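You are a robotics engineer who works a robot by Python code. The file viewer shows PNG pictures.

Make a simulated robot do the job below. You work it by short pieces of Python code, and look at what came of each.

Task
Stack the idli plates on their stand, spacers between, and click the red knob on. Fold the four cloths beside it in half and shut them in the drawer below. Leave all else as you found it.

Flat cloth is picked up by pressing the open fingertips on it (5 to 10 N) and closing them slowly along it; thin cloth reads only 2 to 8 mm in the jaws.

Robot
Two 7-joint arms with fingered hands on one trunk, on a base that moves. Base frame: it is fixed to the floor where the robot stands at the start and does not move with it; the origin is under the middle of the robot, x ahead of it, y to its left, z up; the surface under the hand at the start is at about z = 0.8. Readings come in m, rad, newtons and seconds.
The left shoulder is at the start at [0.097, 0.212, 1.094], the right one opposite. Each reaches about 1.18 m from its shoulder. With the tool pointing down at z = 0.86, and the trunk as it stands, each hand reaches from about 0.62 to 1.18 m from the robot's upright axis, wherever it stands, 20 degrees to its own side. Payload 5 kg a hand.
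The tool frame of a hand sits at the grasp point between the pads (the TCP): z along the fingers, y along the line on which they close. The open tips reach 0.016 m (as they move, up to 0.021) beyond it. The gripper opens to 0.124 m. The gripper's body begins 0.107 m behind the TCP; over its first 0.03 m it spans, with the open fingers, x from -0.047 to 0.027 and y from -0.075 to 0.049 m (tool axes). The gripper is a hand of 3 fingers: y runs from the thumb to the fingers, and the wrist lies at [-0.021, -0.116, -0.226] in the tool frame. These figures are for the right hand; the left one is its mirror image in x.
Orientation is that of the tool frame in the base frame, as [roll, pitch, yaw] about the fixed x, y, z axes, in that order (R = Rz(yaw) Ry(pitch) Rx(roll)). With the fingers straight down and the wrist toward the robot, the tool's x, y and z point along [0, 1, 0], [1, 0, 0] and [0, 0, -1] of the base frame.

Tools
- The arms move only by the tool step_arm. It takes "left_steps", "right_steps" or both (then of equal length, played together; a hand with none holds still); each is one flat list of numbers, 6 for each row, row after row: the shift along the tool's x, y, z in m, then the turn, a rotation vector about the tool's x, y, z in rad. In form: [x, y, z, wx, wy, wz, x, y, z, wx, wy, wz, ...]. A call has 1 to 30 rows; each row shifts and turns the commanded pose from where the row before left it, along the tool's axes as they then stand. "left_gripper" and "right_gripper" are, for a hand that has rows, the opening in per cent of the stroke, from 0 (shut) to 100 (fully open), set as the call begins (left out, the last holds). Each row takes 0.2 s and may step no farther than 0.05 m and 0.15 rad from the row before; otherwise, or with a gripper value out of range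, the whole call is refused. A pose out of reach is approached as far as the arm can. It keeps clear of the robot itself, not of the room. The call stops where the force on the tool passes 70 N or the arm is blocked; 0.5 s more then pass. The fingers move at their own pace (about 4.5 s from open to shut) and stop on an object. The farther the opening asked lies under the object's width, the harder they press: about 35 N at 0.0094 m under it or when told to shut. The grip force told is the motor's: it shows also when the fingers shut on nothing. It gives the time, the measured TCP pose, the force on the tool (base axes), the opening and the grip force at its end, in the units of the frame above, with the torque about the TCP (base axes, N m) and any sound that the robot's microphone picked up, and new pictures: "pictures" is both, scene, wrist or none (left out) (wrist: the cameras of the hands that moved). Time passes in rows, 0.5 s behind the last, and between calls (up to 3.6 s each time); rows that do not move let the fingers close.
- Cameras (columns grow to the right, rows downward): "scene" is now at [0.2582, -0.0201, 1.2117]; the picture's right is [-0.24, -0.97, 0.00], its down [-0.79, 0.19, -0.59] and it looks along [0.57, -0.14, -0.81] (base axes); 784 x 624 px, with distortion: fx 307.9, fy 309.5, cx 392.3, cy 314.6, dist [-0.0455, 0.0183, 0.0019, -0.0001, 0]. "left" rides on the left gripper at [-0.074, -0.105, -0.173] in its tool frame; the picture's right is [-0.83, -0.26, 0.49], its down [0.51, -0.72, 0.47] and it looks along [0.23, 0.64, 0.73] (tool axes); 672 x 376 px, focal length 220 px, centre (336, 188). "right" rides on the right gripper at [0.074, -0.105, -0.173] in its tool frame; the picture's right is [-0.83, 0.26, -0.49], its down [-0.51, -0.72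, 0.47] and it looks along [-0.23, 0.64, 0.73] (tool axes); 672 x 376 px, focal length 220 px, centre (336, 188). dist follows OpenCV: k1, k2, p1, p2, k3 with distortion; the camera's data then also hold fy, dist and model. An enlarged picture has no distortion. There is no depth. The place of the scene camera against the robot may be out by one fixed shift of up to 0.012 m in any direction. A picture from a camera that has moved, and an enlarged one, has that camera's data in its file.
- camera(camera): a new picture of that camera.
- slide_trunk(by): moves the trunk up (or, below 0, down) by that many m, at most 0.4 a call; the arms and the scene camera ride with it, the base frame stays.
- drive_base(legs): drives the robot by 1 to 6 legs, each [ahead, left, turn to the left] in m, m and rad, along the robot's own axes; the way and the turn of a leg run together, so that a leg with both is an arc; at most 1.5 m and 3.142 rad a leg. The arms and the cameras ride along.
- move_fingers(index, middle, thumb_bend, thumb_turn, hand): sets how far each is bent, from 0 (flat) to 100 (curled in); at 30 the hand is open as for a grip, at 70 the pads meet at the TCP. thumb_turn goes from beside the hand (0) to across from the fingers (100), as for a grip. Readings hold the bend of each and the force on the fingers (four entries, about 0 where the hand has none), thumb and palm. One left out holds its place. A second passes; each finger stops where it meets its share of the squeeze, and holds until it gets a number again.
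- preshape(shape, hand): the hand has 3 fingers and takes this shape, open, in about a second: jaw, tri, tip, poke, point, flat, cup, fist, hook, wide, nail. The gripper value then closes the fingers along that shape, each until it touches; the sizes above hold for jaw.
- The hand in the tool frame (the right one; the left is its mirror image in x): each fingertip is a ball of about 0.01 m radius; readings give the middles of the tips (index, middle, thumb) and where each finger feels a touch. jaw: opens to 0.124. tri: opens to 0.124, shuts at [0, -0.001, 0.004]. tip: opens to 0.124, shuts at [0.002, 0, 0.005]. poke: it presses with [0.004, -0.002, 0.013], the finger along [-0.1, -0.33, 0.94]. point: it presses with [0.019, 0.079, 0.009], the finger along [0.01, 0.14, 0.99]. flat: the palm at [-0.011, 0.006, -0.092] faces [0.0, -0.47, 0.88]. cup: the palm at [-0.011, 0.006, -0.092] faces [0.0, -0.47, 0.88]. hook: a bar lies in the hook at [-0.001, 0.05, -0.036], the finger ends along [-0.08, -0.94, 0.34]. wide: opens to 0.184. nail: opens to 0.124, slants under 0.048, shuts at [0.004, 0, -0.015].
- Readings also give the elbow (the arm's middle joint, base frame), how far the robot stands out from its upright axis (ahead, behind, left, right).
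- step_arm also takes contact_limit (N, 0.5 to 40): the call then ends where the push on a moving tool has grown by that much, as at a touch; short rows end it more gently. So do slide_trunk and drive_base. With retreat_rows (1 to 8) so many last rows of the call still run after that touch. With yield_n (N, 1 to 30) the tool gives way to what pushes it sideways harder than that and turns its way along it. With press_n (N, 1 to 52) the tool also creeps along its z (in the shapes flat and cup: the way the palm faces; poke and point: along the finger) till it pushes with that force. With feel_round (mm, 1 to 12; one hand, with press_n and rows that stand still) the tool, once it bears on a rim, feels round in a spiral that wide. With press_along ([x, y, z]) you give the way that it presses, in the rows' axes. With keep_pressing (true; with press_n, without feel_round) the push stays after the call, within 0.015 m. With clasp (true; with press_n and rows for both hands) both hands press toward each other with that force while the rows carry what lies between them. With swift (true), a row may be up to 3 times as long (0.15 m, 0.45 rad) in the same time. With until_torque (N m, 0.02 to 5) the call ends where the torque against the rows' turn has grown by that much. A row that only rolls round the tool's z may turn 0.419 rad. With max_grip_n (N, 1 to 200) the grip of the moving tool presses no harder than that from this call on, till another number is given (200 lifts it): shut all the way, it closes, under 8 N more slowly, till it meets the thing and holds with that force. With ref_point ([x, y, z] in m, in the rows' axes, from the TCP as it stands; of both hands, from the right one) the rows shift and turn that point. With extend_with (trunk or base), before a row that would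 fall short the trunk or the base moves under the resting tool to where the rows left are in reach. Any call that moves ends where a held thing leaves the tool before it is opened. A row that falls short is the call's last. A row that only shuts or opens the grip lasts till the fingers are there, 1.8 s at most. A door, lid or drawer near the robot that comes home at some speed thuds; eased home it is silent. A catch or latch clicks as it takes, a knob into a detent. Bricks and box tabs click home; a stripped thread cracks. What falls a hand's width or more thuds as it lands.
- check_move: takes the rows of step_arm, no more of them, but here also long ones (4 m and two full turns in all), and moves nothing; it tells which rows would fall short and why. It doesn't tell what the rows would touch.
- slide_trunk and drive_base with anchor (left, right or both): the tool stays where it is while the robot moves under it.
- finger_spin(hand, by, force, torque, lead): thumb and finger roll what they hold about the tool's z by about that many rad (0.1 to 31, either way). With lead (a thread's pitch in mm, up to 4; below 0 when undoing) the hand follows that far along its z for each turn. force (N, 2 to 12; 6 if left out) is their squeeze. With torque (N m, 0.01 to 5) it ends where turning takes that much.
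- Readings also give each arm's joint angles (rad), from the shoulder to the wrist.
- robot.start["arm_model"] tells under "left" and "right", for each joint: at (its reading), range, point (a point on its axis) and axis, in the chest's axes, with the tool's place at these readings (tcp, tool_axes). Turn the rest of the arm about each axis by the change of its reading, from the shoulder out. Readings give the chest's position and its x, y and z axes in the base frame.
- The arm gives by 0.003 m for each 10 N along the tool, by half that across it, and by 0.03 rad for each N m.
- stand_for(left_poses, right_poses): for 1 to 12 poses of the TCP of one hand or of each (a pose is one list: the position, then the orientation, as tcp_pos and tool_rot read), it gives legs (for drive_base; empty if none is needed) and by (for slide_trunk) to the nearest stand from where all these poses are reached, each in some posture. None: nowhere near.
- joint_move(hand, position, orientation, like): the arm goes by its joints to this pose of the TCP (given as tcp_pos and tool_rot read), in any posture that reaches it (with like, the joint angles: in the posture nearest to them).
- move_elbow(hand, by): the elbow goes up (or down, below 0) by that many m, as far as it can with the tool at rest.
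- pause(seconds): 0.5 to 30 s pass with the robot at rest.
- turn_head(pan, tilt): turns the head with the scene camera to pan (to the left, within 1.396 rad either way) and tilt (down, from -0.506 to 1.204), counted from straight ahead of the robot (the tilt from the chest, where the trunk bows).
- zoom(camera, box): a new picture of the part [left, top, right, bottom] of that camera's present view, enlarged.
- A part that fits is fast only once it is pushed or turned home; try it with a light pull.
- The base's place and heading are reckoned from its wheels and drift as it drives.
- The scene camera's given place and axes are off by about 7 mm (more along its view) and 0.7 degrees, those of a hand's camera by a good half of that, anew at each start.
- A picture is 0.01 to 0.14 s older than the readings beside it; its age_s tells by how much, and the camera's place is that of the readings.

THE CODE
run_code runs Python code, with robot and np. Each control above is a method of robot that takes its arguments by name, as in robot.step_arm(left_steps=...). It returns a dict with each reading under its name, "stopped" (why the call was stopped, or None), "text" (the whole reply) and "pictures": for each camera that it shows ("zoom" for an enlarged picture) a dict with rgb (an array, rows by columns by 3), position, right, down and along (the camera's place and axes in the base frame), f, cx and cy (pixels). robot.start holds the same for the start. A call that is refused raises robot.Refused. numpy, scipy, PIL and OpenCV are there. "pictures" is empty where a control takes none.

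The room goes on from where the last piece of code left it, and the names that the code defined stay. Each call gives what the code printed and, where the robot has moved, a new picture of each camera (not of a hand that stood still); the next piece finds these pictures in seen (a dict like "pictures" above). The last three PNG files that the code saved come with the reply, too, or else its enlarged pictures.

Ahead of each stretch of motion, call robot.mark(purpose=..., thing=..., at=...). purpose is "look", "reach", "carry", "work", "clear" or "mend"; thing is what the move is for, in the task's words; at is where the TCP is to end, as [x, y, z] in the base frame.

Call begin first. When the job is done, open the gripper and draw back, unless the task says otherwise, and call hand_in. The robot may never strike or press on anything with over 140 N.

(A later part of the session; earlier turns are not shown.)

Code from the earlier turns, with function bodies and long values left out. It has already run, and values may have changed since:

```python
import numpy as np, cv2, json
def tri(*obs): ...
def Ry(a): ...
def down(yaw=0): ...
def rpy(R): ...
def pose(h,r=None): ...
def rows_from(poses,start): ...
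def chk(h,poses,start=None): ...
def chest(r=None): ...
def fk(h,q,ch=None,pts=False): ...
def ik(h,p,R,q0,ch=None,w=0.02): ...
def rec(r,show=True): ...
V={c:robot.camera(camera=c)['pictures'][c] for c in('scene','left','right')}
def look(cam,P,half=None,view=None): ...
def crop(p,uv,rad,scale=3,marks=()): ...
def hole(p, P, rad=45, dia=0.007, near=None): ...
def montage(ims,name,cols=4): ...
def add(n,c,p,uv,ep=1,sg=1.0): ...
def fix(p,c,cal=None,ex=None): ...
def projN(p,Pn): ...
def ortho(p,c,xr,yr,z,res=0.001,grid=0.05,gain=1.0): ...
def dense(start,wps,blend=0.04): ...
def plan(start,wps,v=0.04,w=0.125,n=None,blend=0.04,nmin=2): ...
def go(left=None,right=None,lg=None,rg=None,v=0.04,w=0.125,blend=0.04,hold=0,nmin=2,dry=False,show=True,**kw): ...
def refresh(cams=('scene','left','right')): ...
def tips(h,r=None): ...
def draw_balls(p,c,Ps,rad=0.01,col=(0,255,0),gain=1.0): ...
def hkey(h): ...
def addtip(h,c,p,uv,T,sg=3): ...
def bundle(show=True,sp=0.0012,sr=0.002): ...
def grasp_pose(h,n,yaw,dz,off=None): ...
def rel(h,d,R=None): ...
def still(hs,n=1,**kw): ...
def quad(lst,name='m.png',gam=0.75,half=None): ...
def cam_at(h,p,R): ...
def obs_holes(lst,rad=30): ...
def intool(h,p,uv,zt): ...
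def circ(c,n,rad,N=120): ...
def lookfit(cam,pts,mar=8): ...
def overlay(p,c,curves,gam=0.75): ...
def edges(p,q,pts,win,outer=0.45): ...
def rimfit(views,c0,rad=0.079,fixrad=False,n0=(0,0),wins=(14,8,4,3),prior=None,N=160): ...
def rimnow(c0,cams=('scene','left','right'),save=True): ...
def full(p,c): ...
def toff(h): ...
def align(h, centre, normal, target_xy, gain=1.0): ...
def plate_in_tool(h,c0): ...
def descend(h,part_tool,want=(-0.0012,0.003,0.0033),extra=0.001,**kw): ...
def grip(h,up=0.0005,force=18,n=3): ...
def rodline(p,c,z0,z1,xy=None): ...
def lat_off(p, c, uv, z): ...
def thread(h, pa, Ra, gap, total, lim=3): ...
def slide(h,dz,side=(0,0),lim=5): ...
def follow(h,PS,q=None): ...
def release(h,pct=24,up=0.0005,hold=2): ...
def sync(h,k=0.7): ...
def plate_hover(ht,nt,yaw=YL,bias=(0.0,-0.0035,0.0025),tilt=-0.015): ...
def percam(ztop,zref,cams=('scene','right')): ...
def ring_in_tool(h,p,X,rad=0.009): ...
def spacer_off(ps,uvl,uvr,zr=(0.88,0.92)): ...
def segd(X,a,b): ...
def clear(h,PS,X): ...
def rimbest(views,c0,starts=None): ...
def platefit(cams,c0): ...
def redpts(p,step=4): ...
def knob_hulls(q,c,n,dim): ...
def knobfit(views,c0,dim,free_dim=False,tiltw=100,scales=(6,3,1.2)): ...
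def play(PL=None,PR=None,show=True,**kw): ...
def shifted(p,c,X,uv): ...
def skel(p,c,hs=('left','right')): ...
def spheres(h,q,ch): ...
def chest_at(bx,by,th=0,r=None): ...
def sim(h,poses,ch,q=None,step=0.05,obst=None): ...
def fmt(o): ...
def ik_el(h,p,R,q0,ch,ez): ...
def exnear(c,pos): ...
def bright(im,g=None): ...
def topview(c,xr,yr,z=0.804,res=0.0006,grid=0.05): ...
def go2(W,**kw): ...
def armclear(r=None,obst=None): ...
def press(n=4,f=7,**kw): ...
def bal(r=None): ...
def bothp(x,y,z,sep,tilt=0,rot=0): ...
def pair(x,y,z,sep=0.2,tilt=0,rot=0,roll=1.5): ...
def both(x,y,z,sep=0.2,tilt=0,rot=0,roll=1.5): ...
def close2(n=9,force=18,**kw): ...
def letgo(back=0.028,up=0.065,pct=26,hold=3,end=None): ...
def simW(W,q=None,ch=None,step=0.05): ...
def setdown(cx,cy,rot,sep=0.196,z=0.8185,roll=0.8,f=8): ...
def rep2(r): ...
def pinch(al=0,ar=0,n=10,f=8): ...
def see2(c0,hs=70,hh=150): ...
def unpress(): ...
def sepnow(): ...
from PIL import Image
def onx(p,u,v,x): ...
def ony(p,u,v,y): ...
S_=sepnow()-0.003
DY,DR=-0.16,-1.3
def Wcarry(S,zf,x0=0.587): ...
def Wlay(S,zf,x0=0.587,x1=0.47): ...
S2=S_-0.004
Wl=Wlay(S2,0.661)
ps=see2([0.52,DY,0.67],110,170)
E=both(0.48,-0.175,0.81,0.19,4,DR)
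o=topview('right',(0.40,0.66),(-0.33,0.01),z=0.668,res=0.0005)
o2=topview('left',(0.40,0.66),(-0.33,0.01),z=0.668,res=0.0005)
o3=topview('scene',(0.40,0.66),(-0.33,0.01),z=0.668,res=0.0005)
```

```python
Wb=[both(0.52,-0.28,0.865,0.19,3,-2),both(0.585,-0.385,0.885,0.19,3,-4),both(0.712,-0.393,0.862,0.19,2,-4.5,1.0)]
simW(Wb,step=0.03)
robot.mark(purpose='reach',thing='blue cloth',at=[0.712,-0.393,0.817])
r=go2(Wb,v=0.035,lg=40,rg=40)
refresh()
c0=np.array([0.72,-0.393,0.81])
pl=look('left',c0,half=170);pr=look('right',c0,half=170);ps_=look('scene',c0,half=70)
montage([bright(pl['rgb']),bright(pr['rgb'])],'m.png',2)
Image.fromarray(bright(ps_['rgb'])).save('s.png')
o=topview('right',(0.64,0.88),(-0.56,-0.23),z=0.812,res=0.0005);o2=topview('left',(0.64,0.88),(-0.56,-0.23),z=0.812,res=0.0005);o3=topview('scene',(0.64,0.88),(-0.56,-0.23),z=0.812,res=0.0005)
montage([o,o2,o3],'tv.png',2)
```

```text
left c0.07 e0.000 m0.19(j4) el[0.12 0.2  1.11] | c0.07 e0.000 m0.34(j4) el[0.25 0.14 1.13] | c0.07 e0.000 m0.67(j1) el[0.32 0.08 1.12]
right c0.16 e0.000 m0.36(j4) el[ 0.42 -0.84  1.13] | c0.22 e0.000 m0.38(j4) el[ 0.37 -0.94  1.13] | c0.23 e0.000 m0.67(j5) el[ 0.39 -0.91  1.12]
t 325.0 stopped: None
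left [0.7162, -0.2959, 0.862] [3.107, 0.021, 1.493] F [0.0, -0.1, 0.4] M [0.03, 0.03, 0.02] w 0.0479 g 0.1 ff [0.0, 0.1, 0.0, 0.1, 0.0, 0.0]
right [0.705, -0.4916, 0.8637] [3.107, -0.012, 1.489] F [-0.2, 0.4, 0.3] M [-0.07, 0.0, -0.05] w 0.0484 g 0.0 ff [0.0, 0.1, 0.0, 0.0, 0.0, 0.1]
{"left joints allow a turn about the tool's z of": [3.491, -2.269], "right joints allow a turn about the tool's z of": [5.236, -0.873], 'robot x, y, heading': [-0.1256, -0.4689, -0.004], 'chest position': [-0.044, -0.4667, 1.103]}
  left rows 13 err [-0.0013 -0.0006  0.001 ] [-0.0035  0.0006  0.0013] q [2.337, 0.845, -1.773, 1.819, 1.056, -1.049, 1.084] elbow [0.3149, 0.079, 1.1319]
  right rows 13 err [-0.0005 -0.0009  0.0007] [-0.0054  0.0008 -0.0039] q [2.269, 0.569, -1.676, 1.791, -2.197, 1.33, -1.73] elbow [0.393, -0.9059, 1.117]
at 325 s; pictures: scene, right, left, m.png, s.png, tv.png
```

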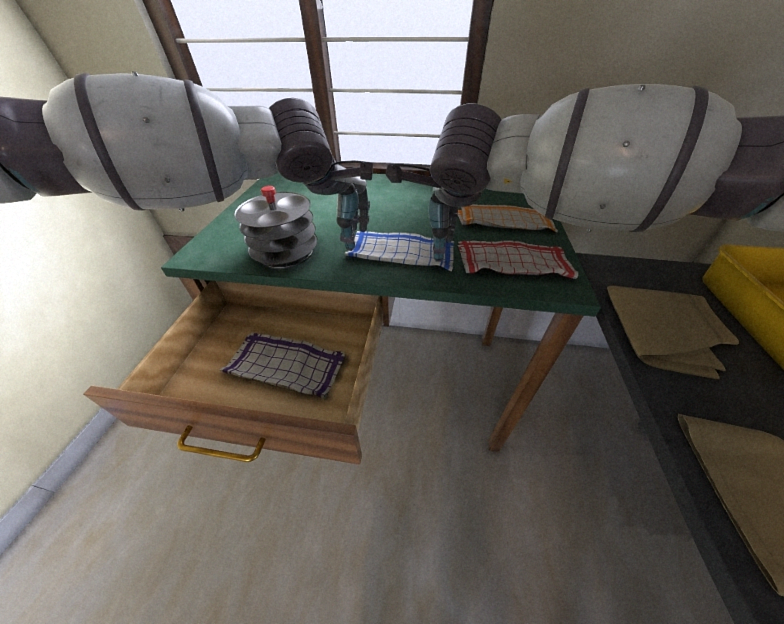

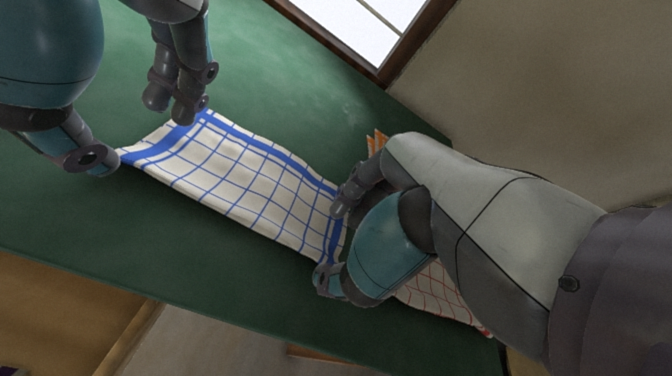

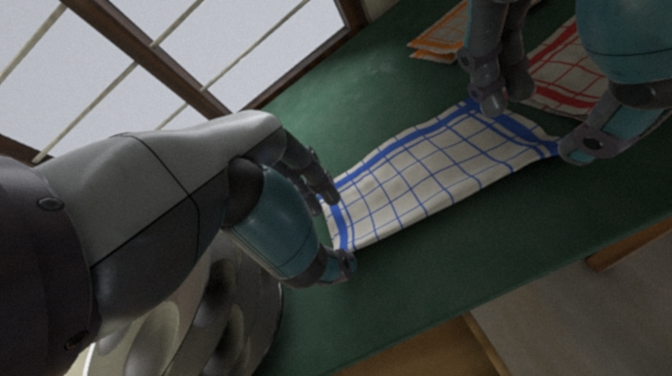

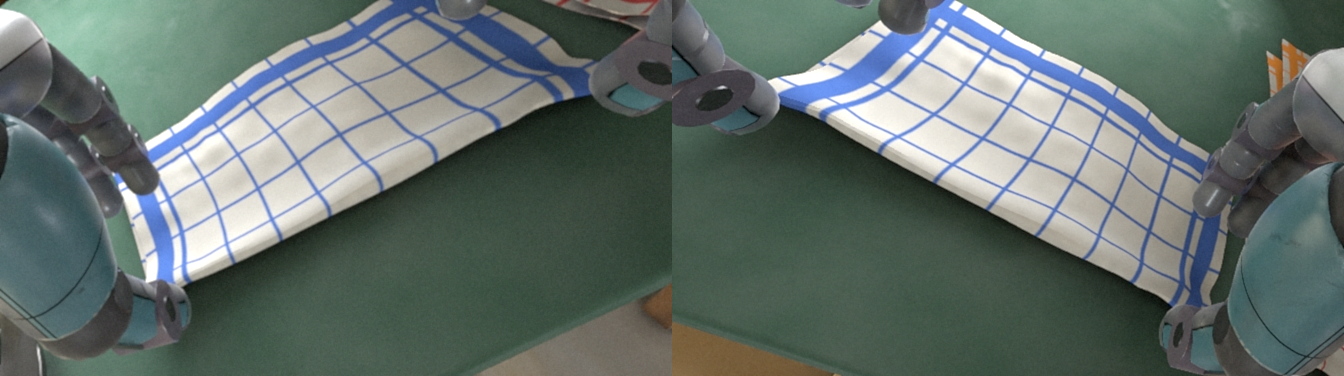

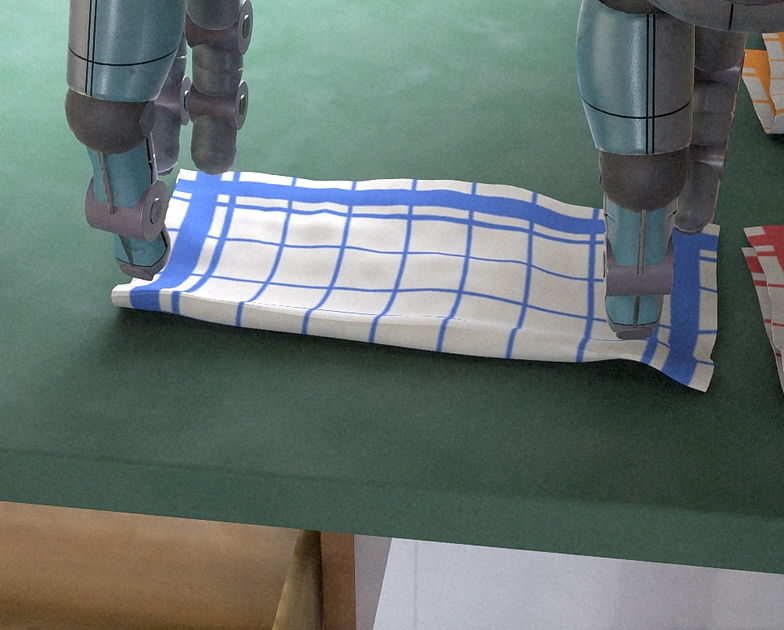

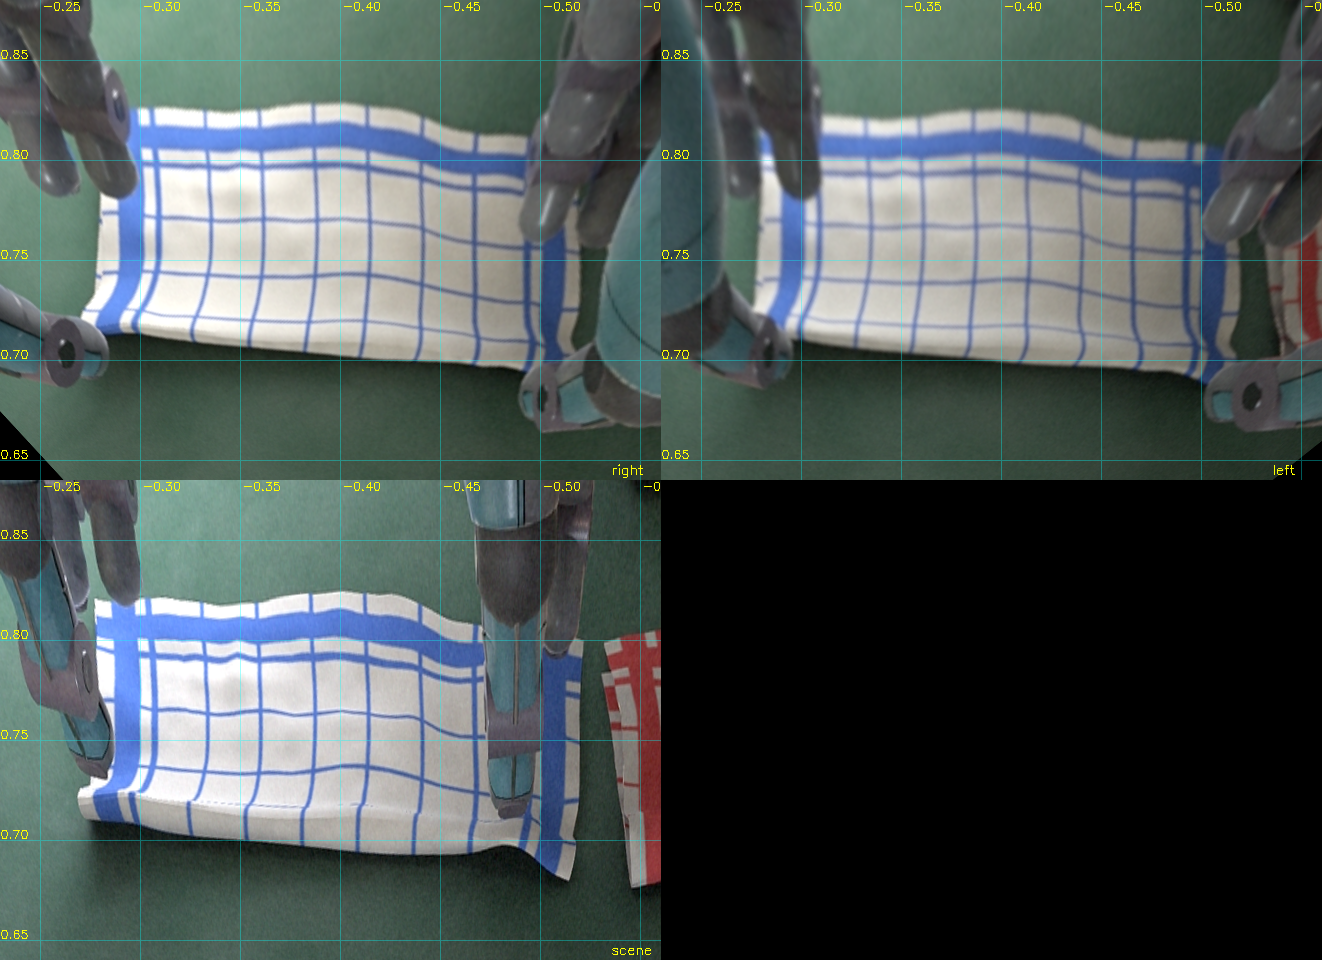

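```python
for a,b in (((188,284),(822,118)),((233,263),(881,154)),((280,240),(934,182)),((330,218),(988,209)),((381,191),(1037,233)),((437,162),(1087,259)),((498,130),(1133,279)),((556,101),(1171,304))):
    print(tri((pl,*a),(pr,b[0]-672,b[1])))
print('top layer')
for a,b in (((248,185),(960,113)),((295,162),(1012,135)),((348,140),(1058,163)),((280,108),(1020,87))):
    print(tri((pl,*a),(pr,b[0]-672,b[1])))
```

```text
(array([ 0.742 , -0.2818,  0.7594]), [0.0011, 0.0011])
(array([ 0.7383, -0.3165,  0.7564]), [0.0023, 0.0023])
(array([ 0.7292, -0.352 ,  0.7683]), [0.0023, 0.0023])
(array([ 0.727 , -0.3852,  0.7653]), [0.0016, 0.0016])
(array([ 0.7209, -0.4171,  0.7738]), [0.0017, 0.0017])
(array([ 0.7182, -0.451 ,  0.7738]), [0.0023, 0.0023])
(array([ 0.711 , -0.4796,  0.7867]), [0.0016, 0.0016])
(array([ 0.7042, -0.5052,  0.7929]), [0.0031, 0.0031])
top layer
(array([ 0.7419, -0.3547,  0.8236]), [0.0008, 0.0008])
(array([ 0.7378, -0.3825,  0.8279]), [0.0012, 0.0012])
(array([ 0.7299, -0.4094,  0.8327]), [0.0021, 0.0021])
(array([ 0.7205, -0.3837,  0.8901]), [0.0007, 0.0007])
at 325 s; pictures: none, as the robot has not moved
```

```python
L,Rr,Sc=full(pl,'left'),full(pr,'right'),full(ps_,'scene')
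for a,b,c in (((188,284),(822,118),(178,315)),((233,263),(881,154),(238,326)),((280,240),(934,182),(304,334)),((330,218),(988,209),(371,344)),((381,191),(1037,233),(440,352)),((437,162),(1087,259),(509,359)),((498,130),(1133,279),(580,362)),((556,101),(1171,304),(645,363))):
    print(tri((L,*a),(Rr,b[0]-672,b[1]),(Sc,*c)))
print('top layer')
for a,b,c in (((263,195),(965,125),(331,284)),((304,166),(1012,147),(398,290)),((349,141),(1061,165),(462,292))):
    print(tri((L,*a),(Rr,b[0]-672,b[1]),(Sc,*c)))
```

```text
(array([ 0.7148, -0.297 ,  0.8068]), [0.0021, 0.0024, 0.0008])
(array([ 0.7117, -0.3248,  0.8049]), [0.0014, 0.0014, 0.0012])
(array([ 0.7084, -0.353 ,  0.8059]), [0.0015, 0.0014, 0.0012])
(array([ 0.7058, -0.3814,  0.8051]), [0.002, 0.0023, 0.0014])
(array([ 0.7041, -0.4097,  0.805 ]), [0.0019, 0.0022, 0.0011])
(array([ 0.7009, -0.4387,  0.8065]), [0.0014, 0.0024, 0.002])
(array([ 0.6982, -0.4669,  0.8098]), [0.0021, 0.0028, 0.0018])
(array([ 0.6931, -0.4912,  0.8142]), [0.0009, 0.0013, 0.0006])
top layer
(array([ 0.7356, -0.3569,  0.8151]), [0.0051, 0.0083, 0.0034])
(array([ 0.738 , -0.384 ,  0.8126]), [0.005, 0.009, 0.0042])
(array([ 0.7387, -0.4112,  0.8128]), [0.0066, 0.0098, 0.0037])
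at 325 s; pictures: none, as the robot has not moved
```

```python
def setfold(cx,cy,rot,sep=0.19,z=0.8185,tilt=2,roll=1.0,f=4,above=0.018):
    W=[both(cx,cy,z+above,sep,tilt,rot,roll),both(cx,cy,z,sep,tilt,rot,roll)]
    r=go2(W,v=0.011,show=False)
    r=rec(robot.step_arm(left_steps=[0.0]*6*3,right_steps=[0.0]*6*3,press_n=f),False)
    rep2(r);return r
cx,cy,rot=0.706,-0.398,-5.4
r=setfold(cx,cy,rot)
ps=see2([cx,cy,0.81],65,170)
```

```text
left [0.7114, -0.3009, 0.8159] [3.107, 0.019, 1.479] F [0.3, 0.3, 3.1] cop -0.0472 w 0.0482 g 0.1 ff [0.1, 0.1, 0.0, 0.1, 3.1, 0.1] tips [[-0.0089, 0.0342, 0.0049], [0.0169, 0.0334, 0.0054], [-0.0002, -0.0353, 0.0026]]
right [0.697, -0.4959, 0.8187] [3.108, -0.014, 1.481] F [0.0, -0.2, 3.6] cop -0.0313 w 0.0487 g 0.1 ff [0.0, 0.1, 0.1, 0.0, 3.4, 0.0] tips [[0.0083, 0.0345, 0.0046], [-0.0156, 0.0341, 0.0043], [-0.0005, -0.0354, 0.0033]]
at 328 s; pictures: scene, right, left, m.png
```

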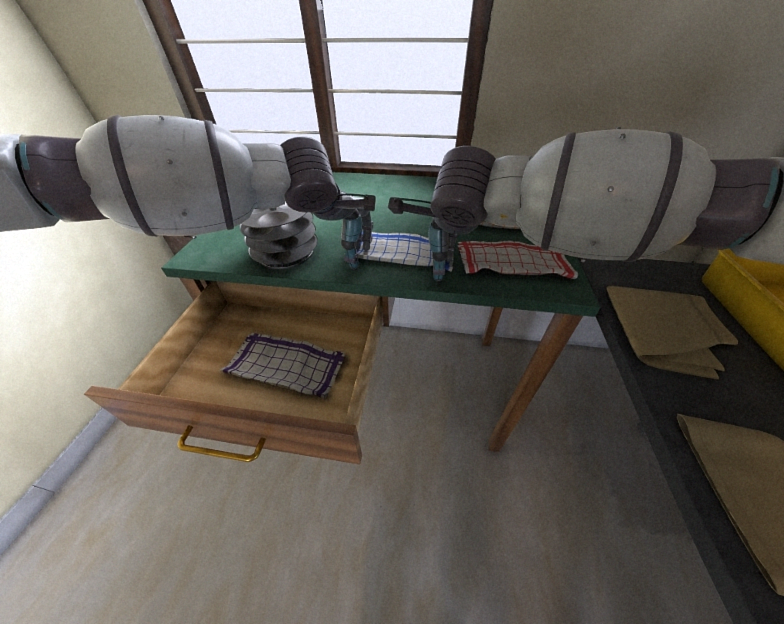

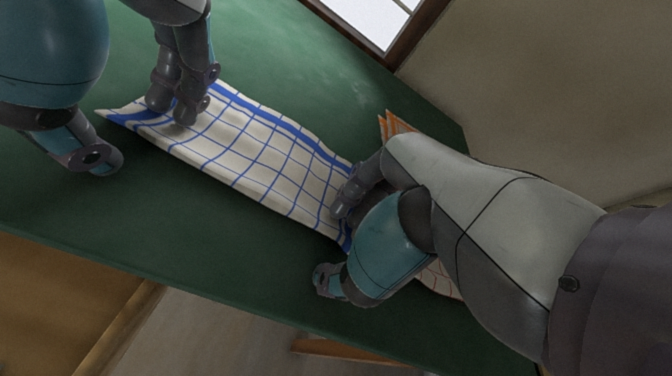

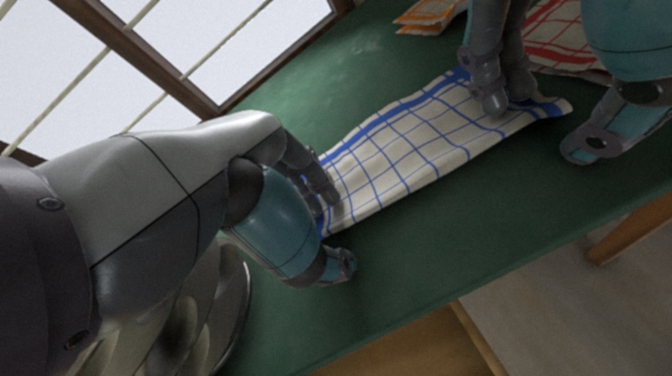

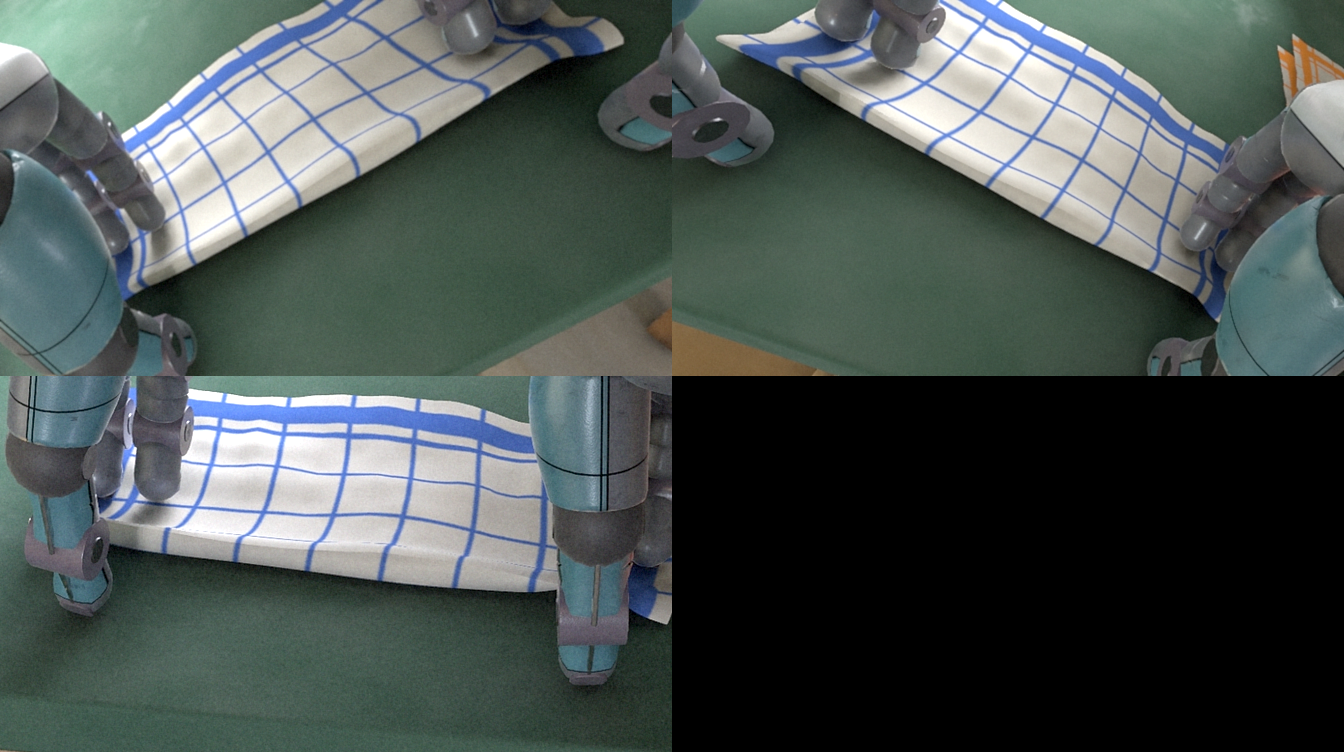

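```python
robot.mark(purpose='reach',thing='blue cloth',at=[cx,cy,0.817])
r=rec(robot.step_arm(left_steps=[0,0,0,0.012,0,0]+[0.0]*6*10,right_steps=[0,0,0,0.010,0,0]+[0.0]*6*10,press_n=3,left_gripper=0,right_gripper=0,max_grip_n=7.5),False);rep2(r)
ps=see2([cx,cy,0.81],65,170)
```

```text
left [0.711, -0.3013, 0.8167] [3.115, 0.023, 1.48] F [-1.8, -0.2, 3.5] cop -0.0039 w 0.0 g 7.4 ff [0.1, 0.0, 0.0, 0.0, 0.0, 0.0] tips [[-0.0078, 0.0042, 0.0048], [0.0151, 0.002, 0.0052], [-0.0002, -0.0126, 0.0045]]
right [0.6965, -0.4957, 0.8191] [3.117, -0.021, 1.481] F [0.3, 0.1, 2.4] cop 0.0234 w 0.0 g 7.8 ff [0.0, 0.0, 0.1, 0.1, 0.0, 0.0] tips [[0.009, 0.0064, 0.0046], [-0.0159, 0.0055, 0.0052], [0.0, -0.0106, 0.0042]]
at 331 s; pictures: scene, right, left, m.png
```

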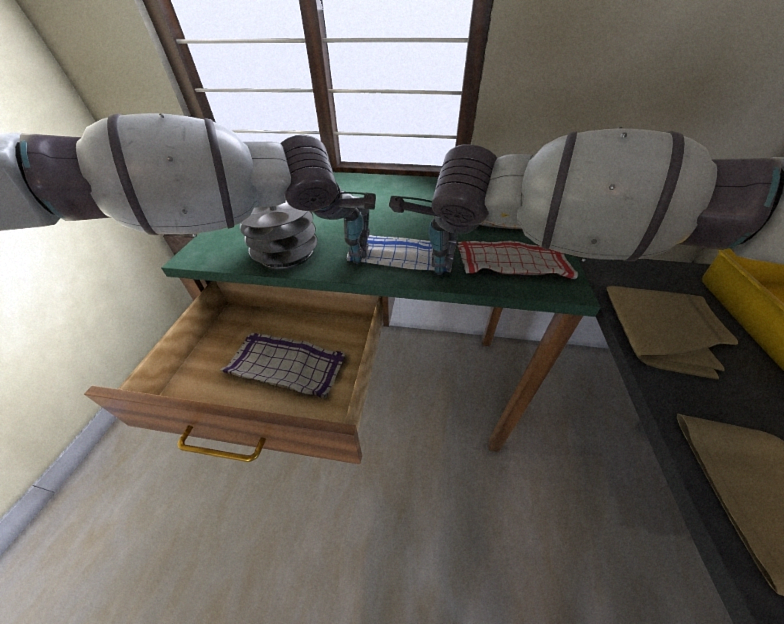

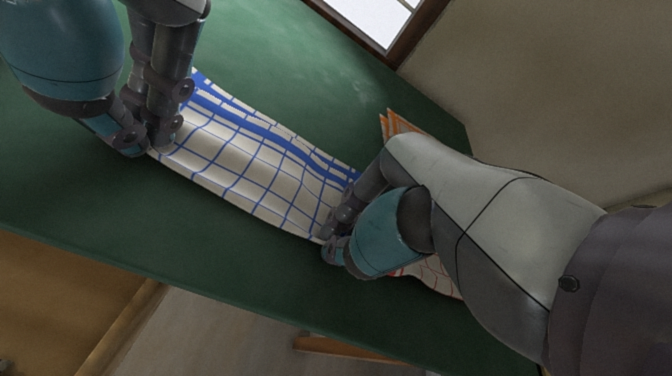

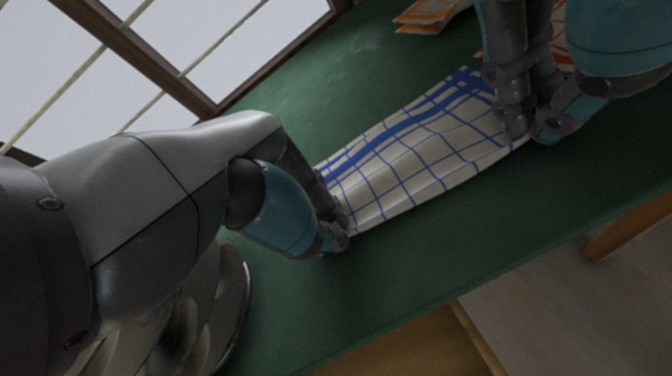

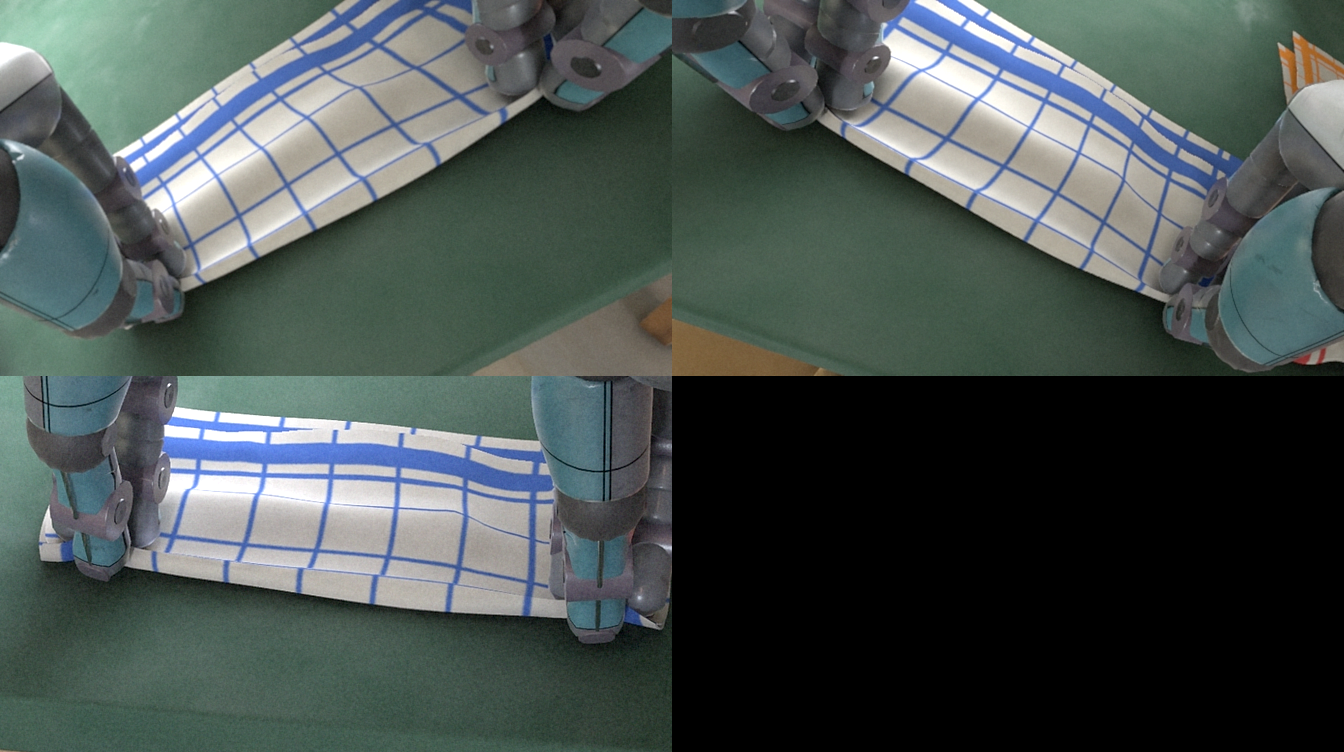

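```python
r=close2(2,18)
unpress(); S_=sepnow()-0.003;print(S_)
W1=[both(cx+0.003,cy,0.85,S_,4,rot,1.2), both(cx+0.02,cy,0.91,S_,8,-3), both(cx-0.02,-0.398,0.96,S_,10,-1)]
robot.mark(purpose='carry',thing='blue cloth',at=[0.475,DY,0.705])
r=go2(W1,v=0.022)
ps=see2([cx-0.02,-0.398,0.90],100,170)
```

```text
left [0.7111, -0.3015, 0.8168] [-2.0, -1.3, 4.5] w 0.0 g 18.3 [[-0.0114, 0.002, 0.0039], [0.0151, 0.002, 0.0052], [-0.0003, -0.0112, 0.0033]]
right [0.6967, -0.4952, 0.8191] [0.3, 1.7, 2.4] w 0.0 g 18.5 [[0.0064, 0.0045, 0.0054], [-0.0156, 0.0019, 0.0044], [-0.0019, -0.0092, 0.0036]]
0.18550477447534316
t 333.6 stopped: None
left [0.6861, -0.3018, 0.959] [2.971, 0.021, 1.545] F [-0.1, -0.4, -0.1] M [-0.01, 0.0, 0.0] w 0.0 g 17.6 ff [0.0, 0.0, 0.1, 0.0, 0.1, 0.0]
right [0.6855, -0.4936, 0.9611] [2.965, -0.024, 1.554] F [-0.2, 0.5, -0.1] M [-0.01, -0.05, -0.03] w 0.0 g 18.1 ff [0.0, 0.0, 0.0, 0.1, 0.0, 0.0]
{"left joints allow a turn about the tool's z of": [3.84, -2.094], "right joints allow a turn about the tool's z of": [5.236, -0.873], 'robot x, y, heading': [-0.1256, -0.4689, -0.004], 'chest position': [-0.0441, -0.4666, 1.1037]}
  left rows 9 err [0.0005 0.0005 0.    ] [ 0.0049  0.0039 -0.0039] q [2.426, 0.901, -1.703, 1.977, 0.977, -1.171, 1.213] elbow [0.2901, 0.0969, 1.161]
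  right rows 9 err [0.0001 0.0001 0.0001] [-0.0018 -0.002  -0.0039] q [2.356, 0.63, -1.613, 1.922, -2.232, 1.365, -1.74] elbow [0.375, -0.931, 1.1549]
at 334 s; pictures: scene, right, left, m.png
```

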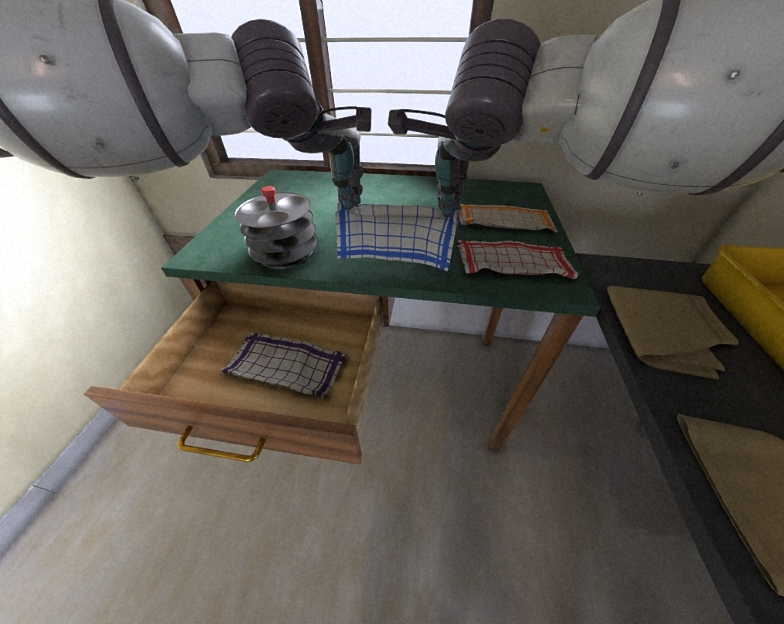

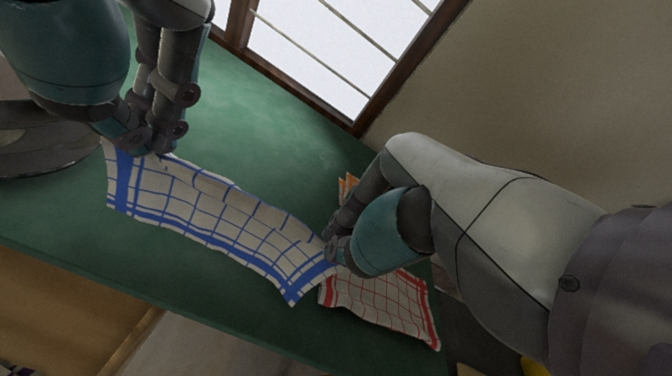

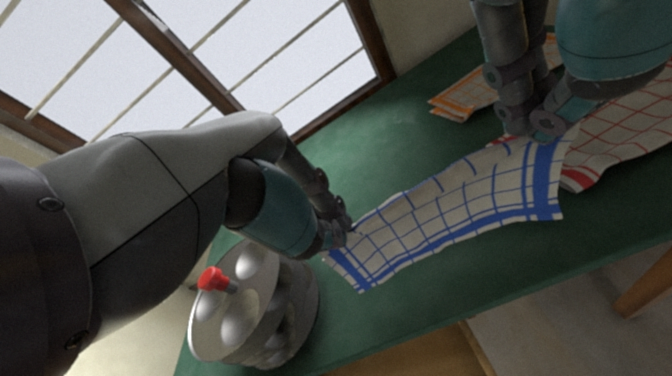

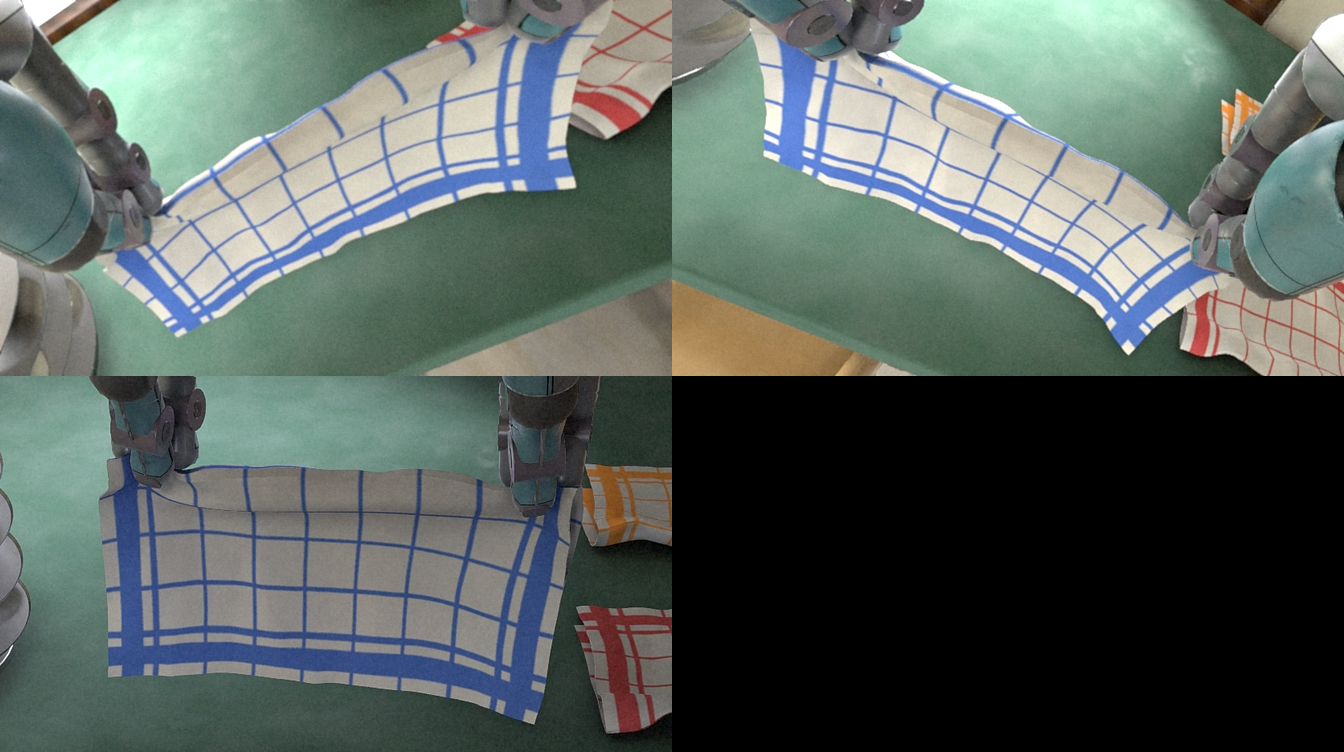

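```python
def Wcarry(S,z0,x0=0.594,t=33,first=(0.565,-0.375,0.965)): return [both(*first,S,10),both(0.545,-0.19,0.94,S-0.002,15,DR),both(0.567,DY,0.885,S-0.003,25,DR),both(x0,DY,z0,S-0.004,t,DR)]
Wc=Wcarry(S_,0.832);S2=S_-0.004
Wl=[both(0.545,DY,0.777,S2,30,DR),both(0.50,DY,0.743,S2,24,DR),both(0.453,DY,0.711,S2,15,DR)]
q=simW(Wc,step=0.03);simW(Wl,q)
r=go2(Wc,v=0.032,blend=0.05)
ps=see2([0.59,DY,0.74],110,170)
```

```text
left c0.11 e0.000 m0.22(j4) el[0.22 0.15 1.16] | c0.08 e0.000 m0.23(j4) el[0.04 0.22 1.1 ] | c0.05 e0.000 m0.25(j4) el[0.01 0.22 1.09] | c0.03 e0.000 m0.30(j4) el[0.03 0.22 1.08]
right c0.28 e0.000 m0.31(j4) el[ 0.37 -0.94  1.17] | c0.14 e0.000 m0.31(j6) el[ 0.44 -0.74  1.17] | c0.09 e0.000 m0.29(j5) el[ 0.45 -0.7   1.14] | c0.08 e0.000 m0.08(j5) el[ 0.45 -0.69  1.11]
left c0.07 e0.000 m0.25(j4) el[0.01 0.22 1.08] | c0.12 e0.000 m0.21(j4) el[-0.01  0.22  1.08] | c0.17 e0.000 m0.18(j4) el[-0.03  0.22  1.08]
right c0.11 e0.000 m0.06(j5) el[ 0.45 -0.67  1.07] | c0.15 e0.000 m0.11(j5) el[ 0.45 -0.67  1.04] | c0.19 e0.000 m0.21(j5) el[ 0.45 -0.67  1.02]
t 338.1 stopped: None
left [0.5961, -0.0657, 0.8316] [2.569, 0.016, 1.529] F [-0.1, -0.2, -0.2] M [-0.01, 0.05, 0.02] w 0.0 g 18.0 ff [0.0, 0.0, 0.0, 0.1, 0.0, 0.0]
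right [0.5939, -0.2539, 0.8312] [2.563, -0.016, 1.56] F [-0.4, 0.1, 0.4] M [-0.01, 0.03, 0.0] w 0.0 g 18.1 ff [0.1, 0.1, 0.1, 0.0, 0.0, 0.1]
{"left joints allow a turn about the tool's z of": [0.349, -1.92], "right joints allow a turn about the tool's z of": [5.061, -2.094], 'robot x, y, heading': [-0.1256, -0.469, -0.004], 'chest position': [-0.0442, -0.4668, 1.104]}
  left rows 15 err [0.002  0.0006 0.0006] [ 0.0061  0.0033 -0.0049] q [2.194, 1.51, -1.899, 2.204, 0.035, -0.648, 1.566] elbow [0.0361, 0.22, 1.08]
  right rows 15 err [ 0.001  -0.0002 -0.0018] [-0.006  -0.0024 -0.0024] q [2.285, 0.07, -1.948, 1.925, -2.761, 1.688, -1.101] elbow [0.4511, -0.679, 1.1209]
at 339 s; pictures: scene, right, left, m.png
```

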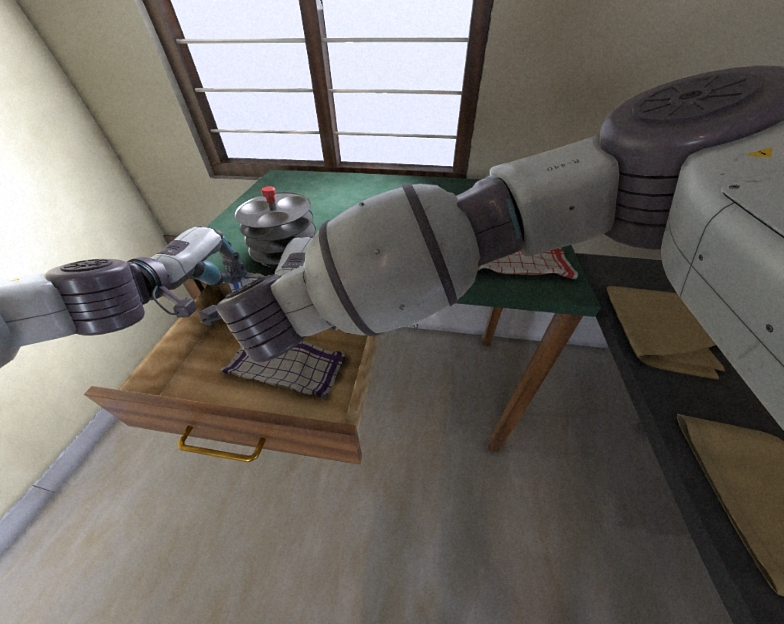

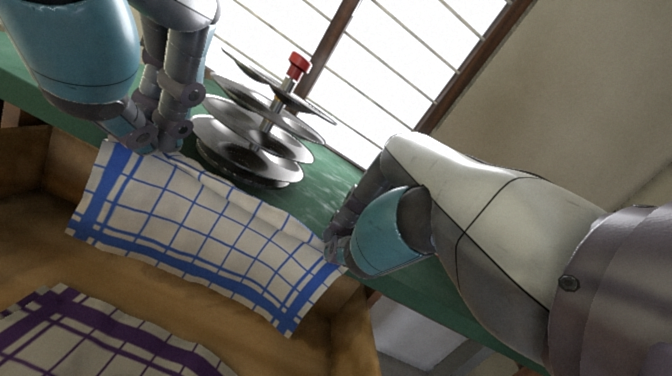

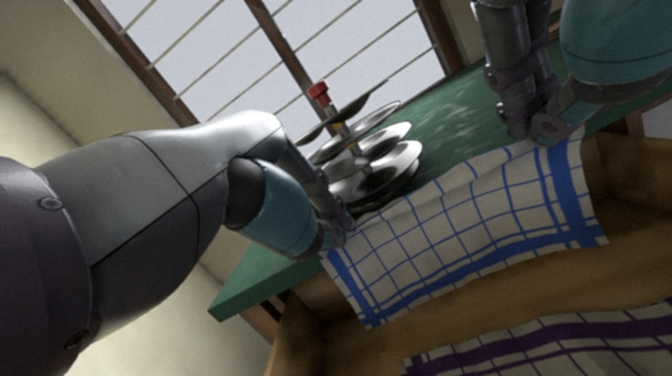

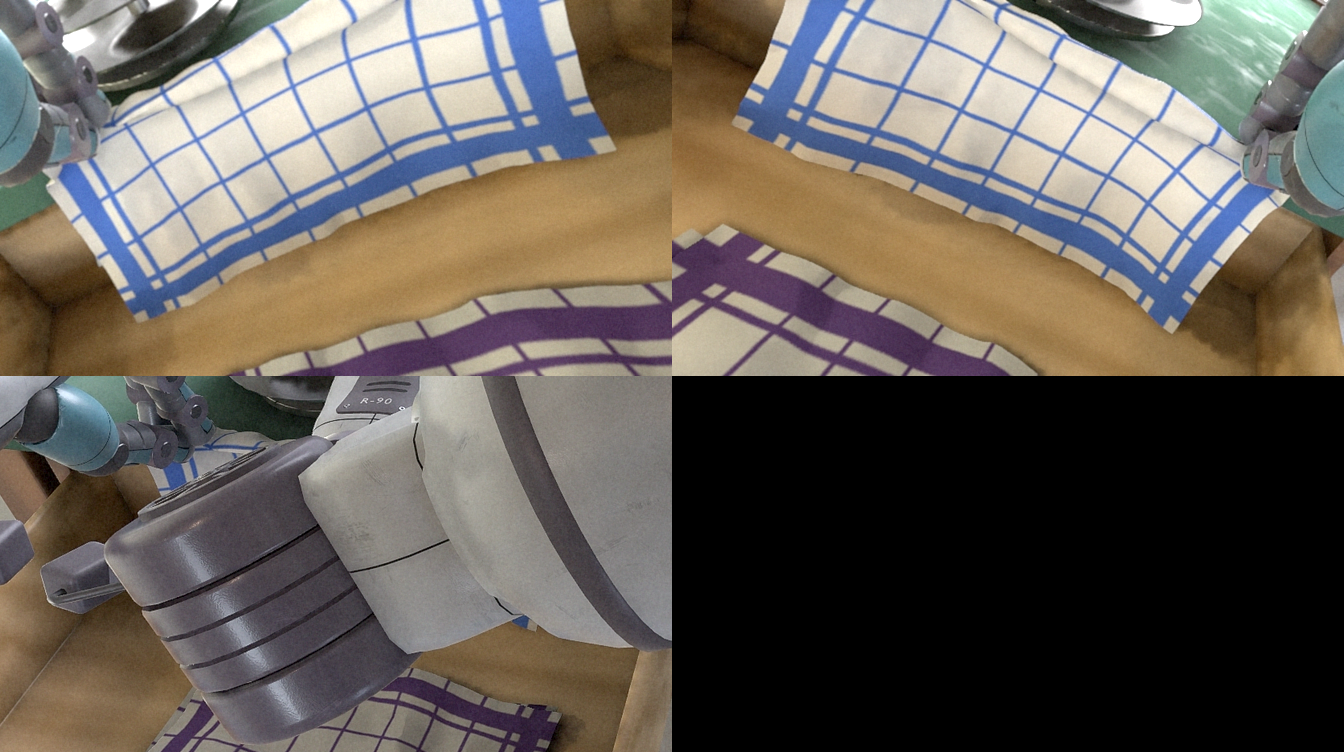

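```python
def tri2(ps,a,b): return tri((full(ps[1],'left'),*a),(full(ps[2],'right'),b[0]-672,b[1]))
print(tri2(ps,(137,321),(732,125)),tri2(ps,(616,150),(1172,333)),tri2(ps,(362,218),(962,216)))
print('purple edge',tri2(ps,(474,299),(942,324)))
```

```text
(array([ 0.5984, -0.031 ,  0.6995]), [0.0013, 0.0013]) (array([ 0.5699, -0.2628,  0.7122]), [0.0016, 0.0016]) (array([ 0.5219, -0.153 ,  0.7908]), [0.0014, 0.0014])
purple edge (array([ 0.503 , -0.1651,  0.7712]), [0.0018, 0.0018])
at 339 s; pictures: none, as the robot has not moved
```

```python
Wl=[both(0.589,DY,0.797,S2,33,DR),both(0.55,DY,0.772,S2,31,DR),both(0.50,DY,0.742,S2,24,DR),both(0.453,DY,0.711,S2,15,DR)]
r=go2(Wl,v=0.017,blend=0.012)
ps=see2([0.51,DY,0.68],100,170)
```

```text
t 341.7 stopped: None
left [0.4541, -0.0639, 0.712] [2.887, 0.022, 1.534] F [0.1, 0.0, -0.3] M [-0.06, 0.01, -0.03] w 0.0 g 17.5 ff [0.0, 0.0, 0.0, 0.0, 0.0, 0.1]
right [0.4536, -0.2534, 0.7094] [2.878, -0.02, 1.55] F [-0.1, 0.7, 0.0] M [-0.04, -0.01, -0.03] w 0.0 g 17.8 ff [0.1, 0.0, 0.0, 0.0, 0.1, 0.0]
{"left joints allow a turn about the tool's z of": [0.349, -1.92], "right joints allow a turn about the tool's z of": [5.061, -2.443], 'robot x, y, heading': [-0.1256, -0.4689, -0.004], 'chest position': [-0.0441, -0.4665, 1.1041]}
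  left rows 14 err [0.001  0.0024 0.002 ] [ 0.0035  0.0072 -0.0075] q [1.997, 1.635, -1.908, 2.332, 0.218, -0.67, 1.379] elbow [-0.0271, 0.225, 1.08]
  right rows 14 err [ 0.0017  0.0003 -0.0026] [-0.0053 -0.0016 -0.0049] q [2.147, 0.017, -1.986, 2.035, -2.587, 1.723, -0.96] elbow [0.449, -0.6541, 1.0539]
at 342 s; pictures: scene, right, left, m.png
```

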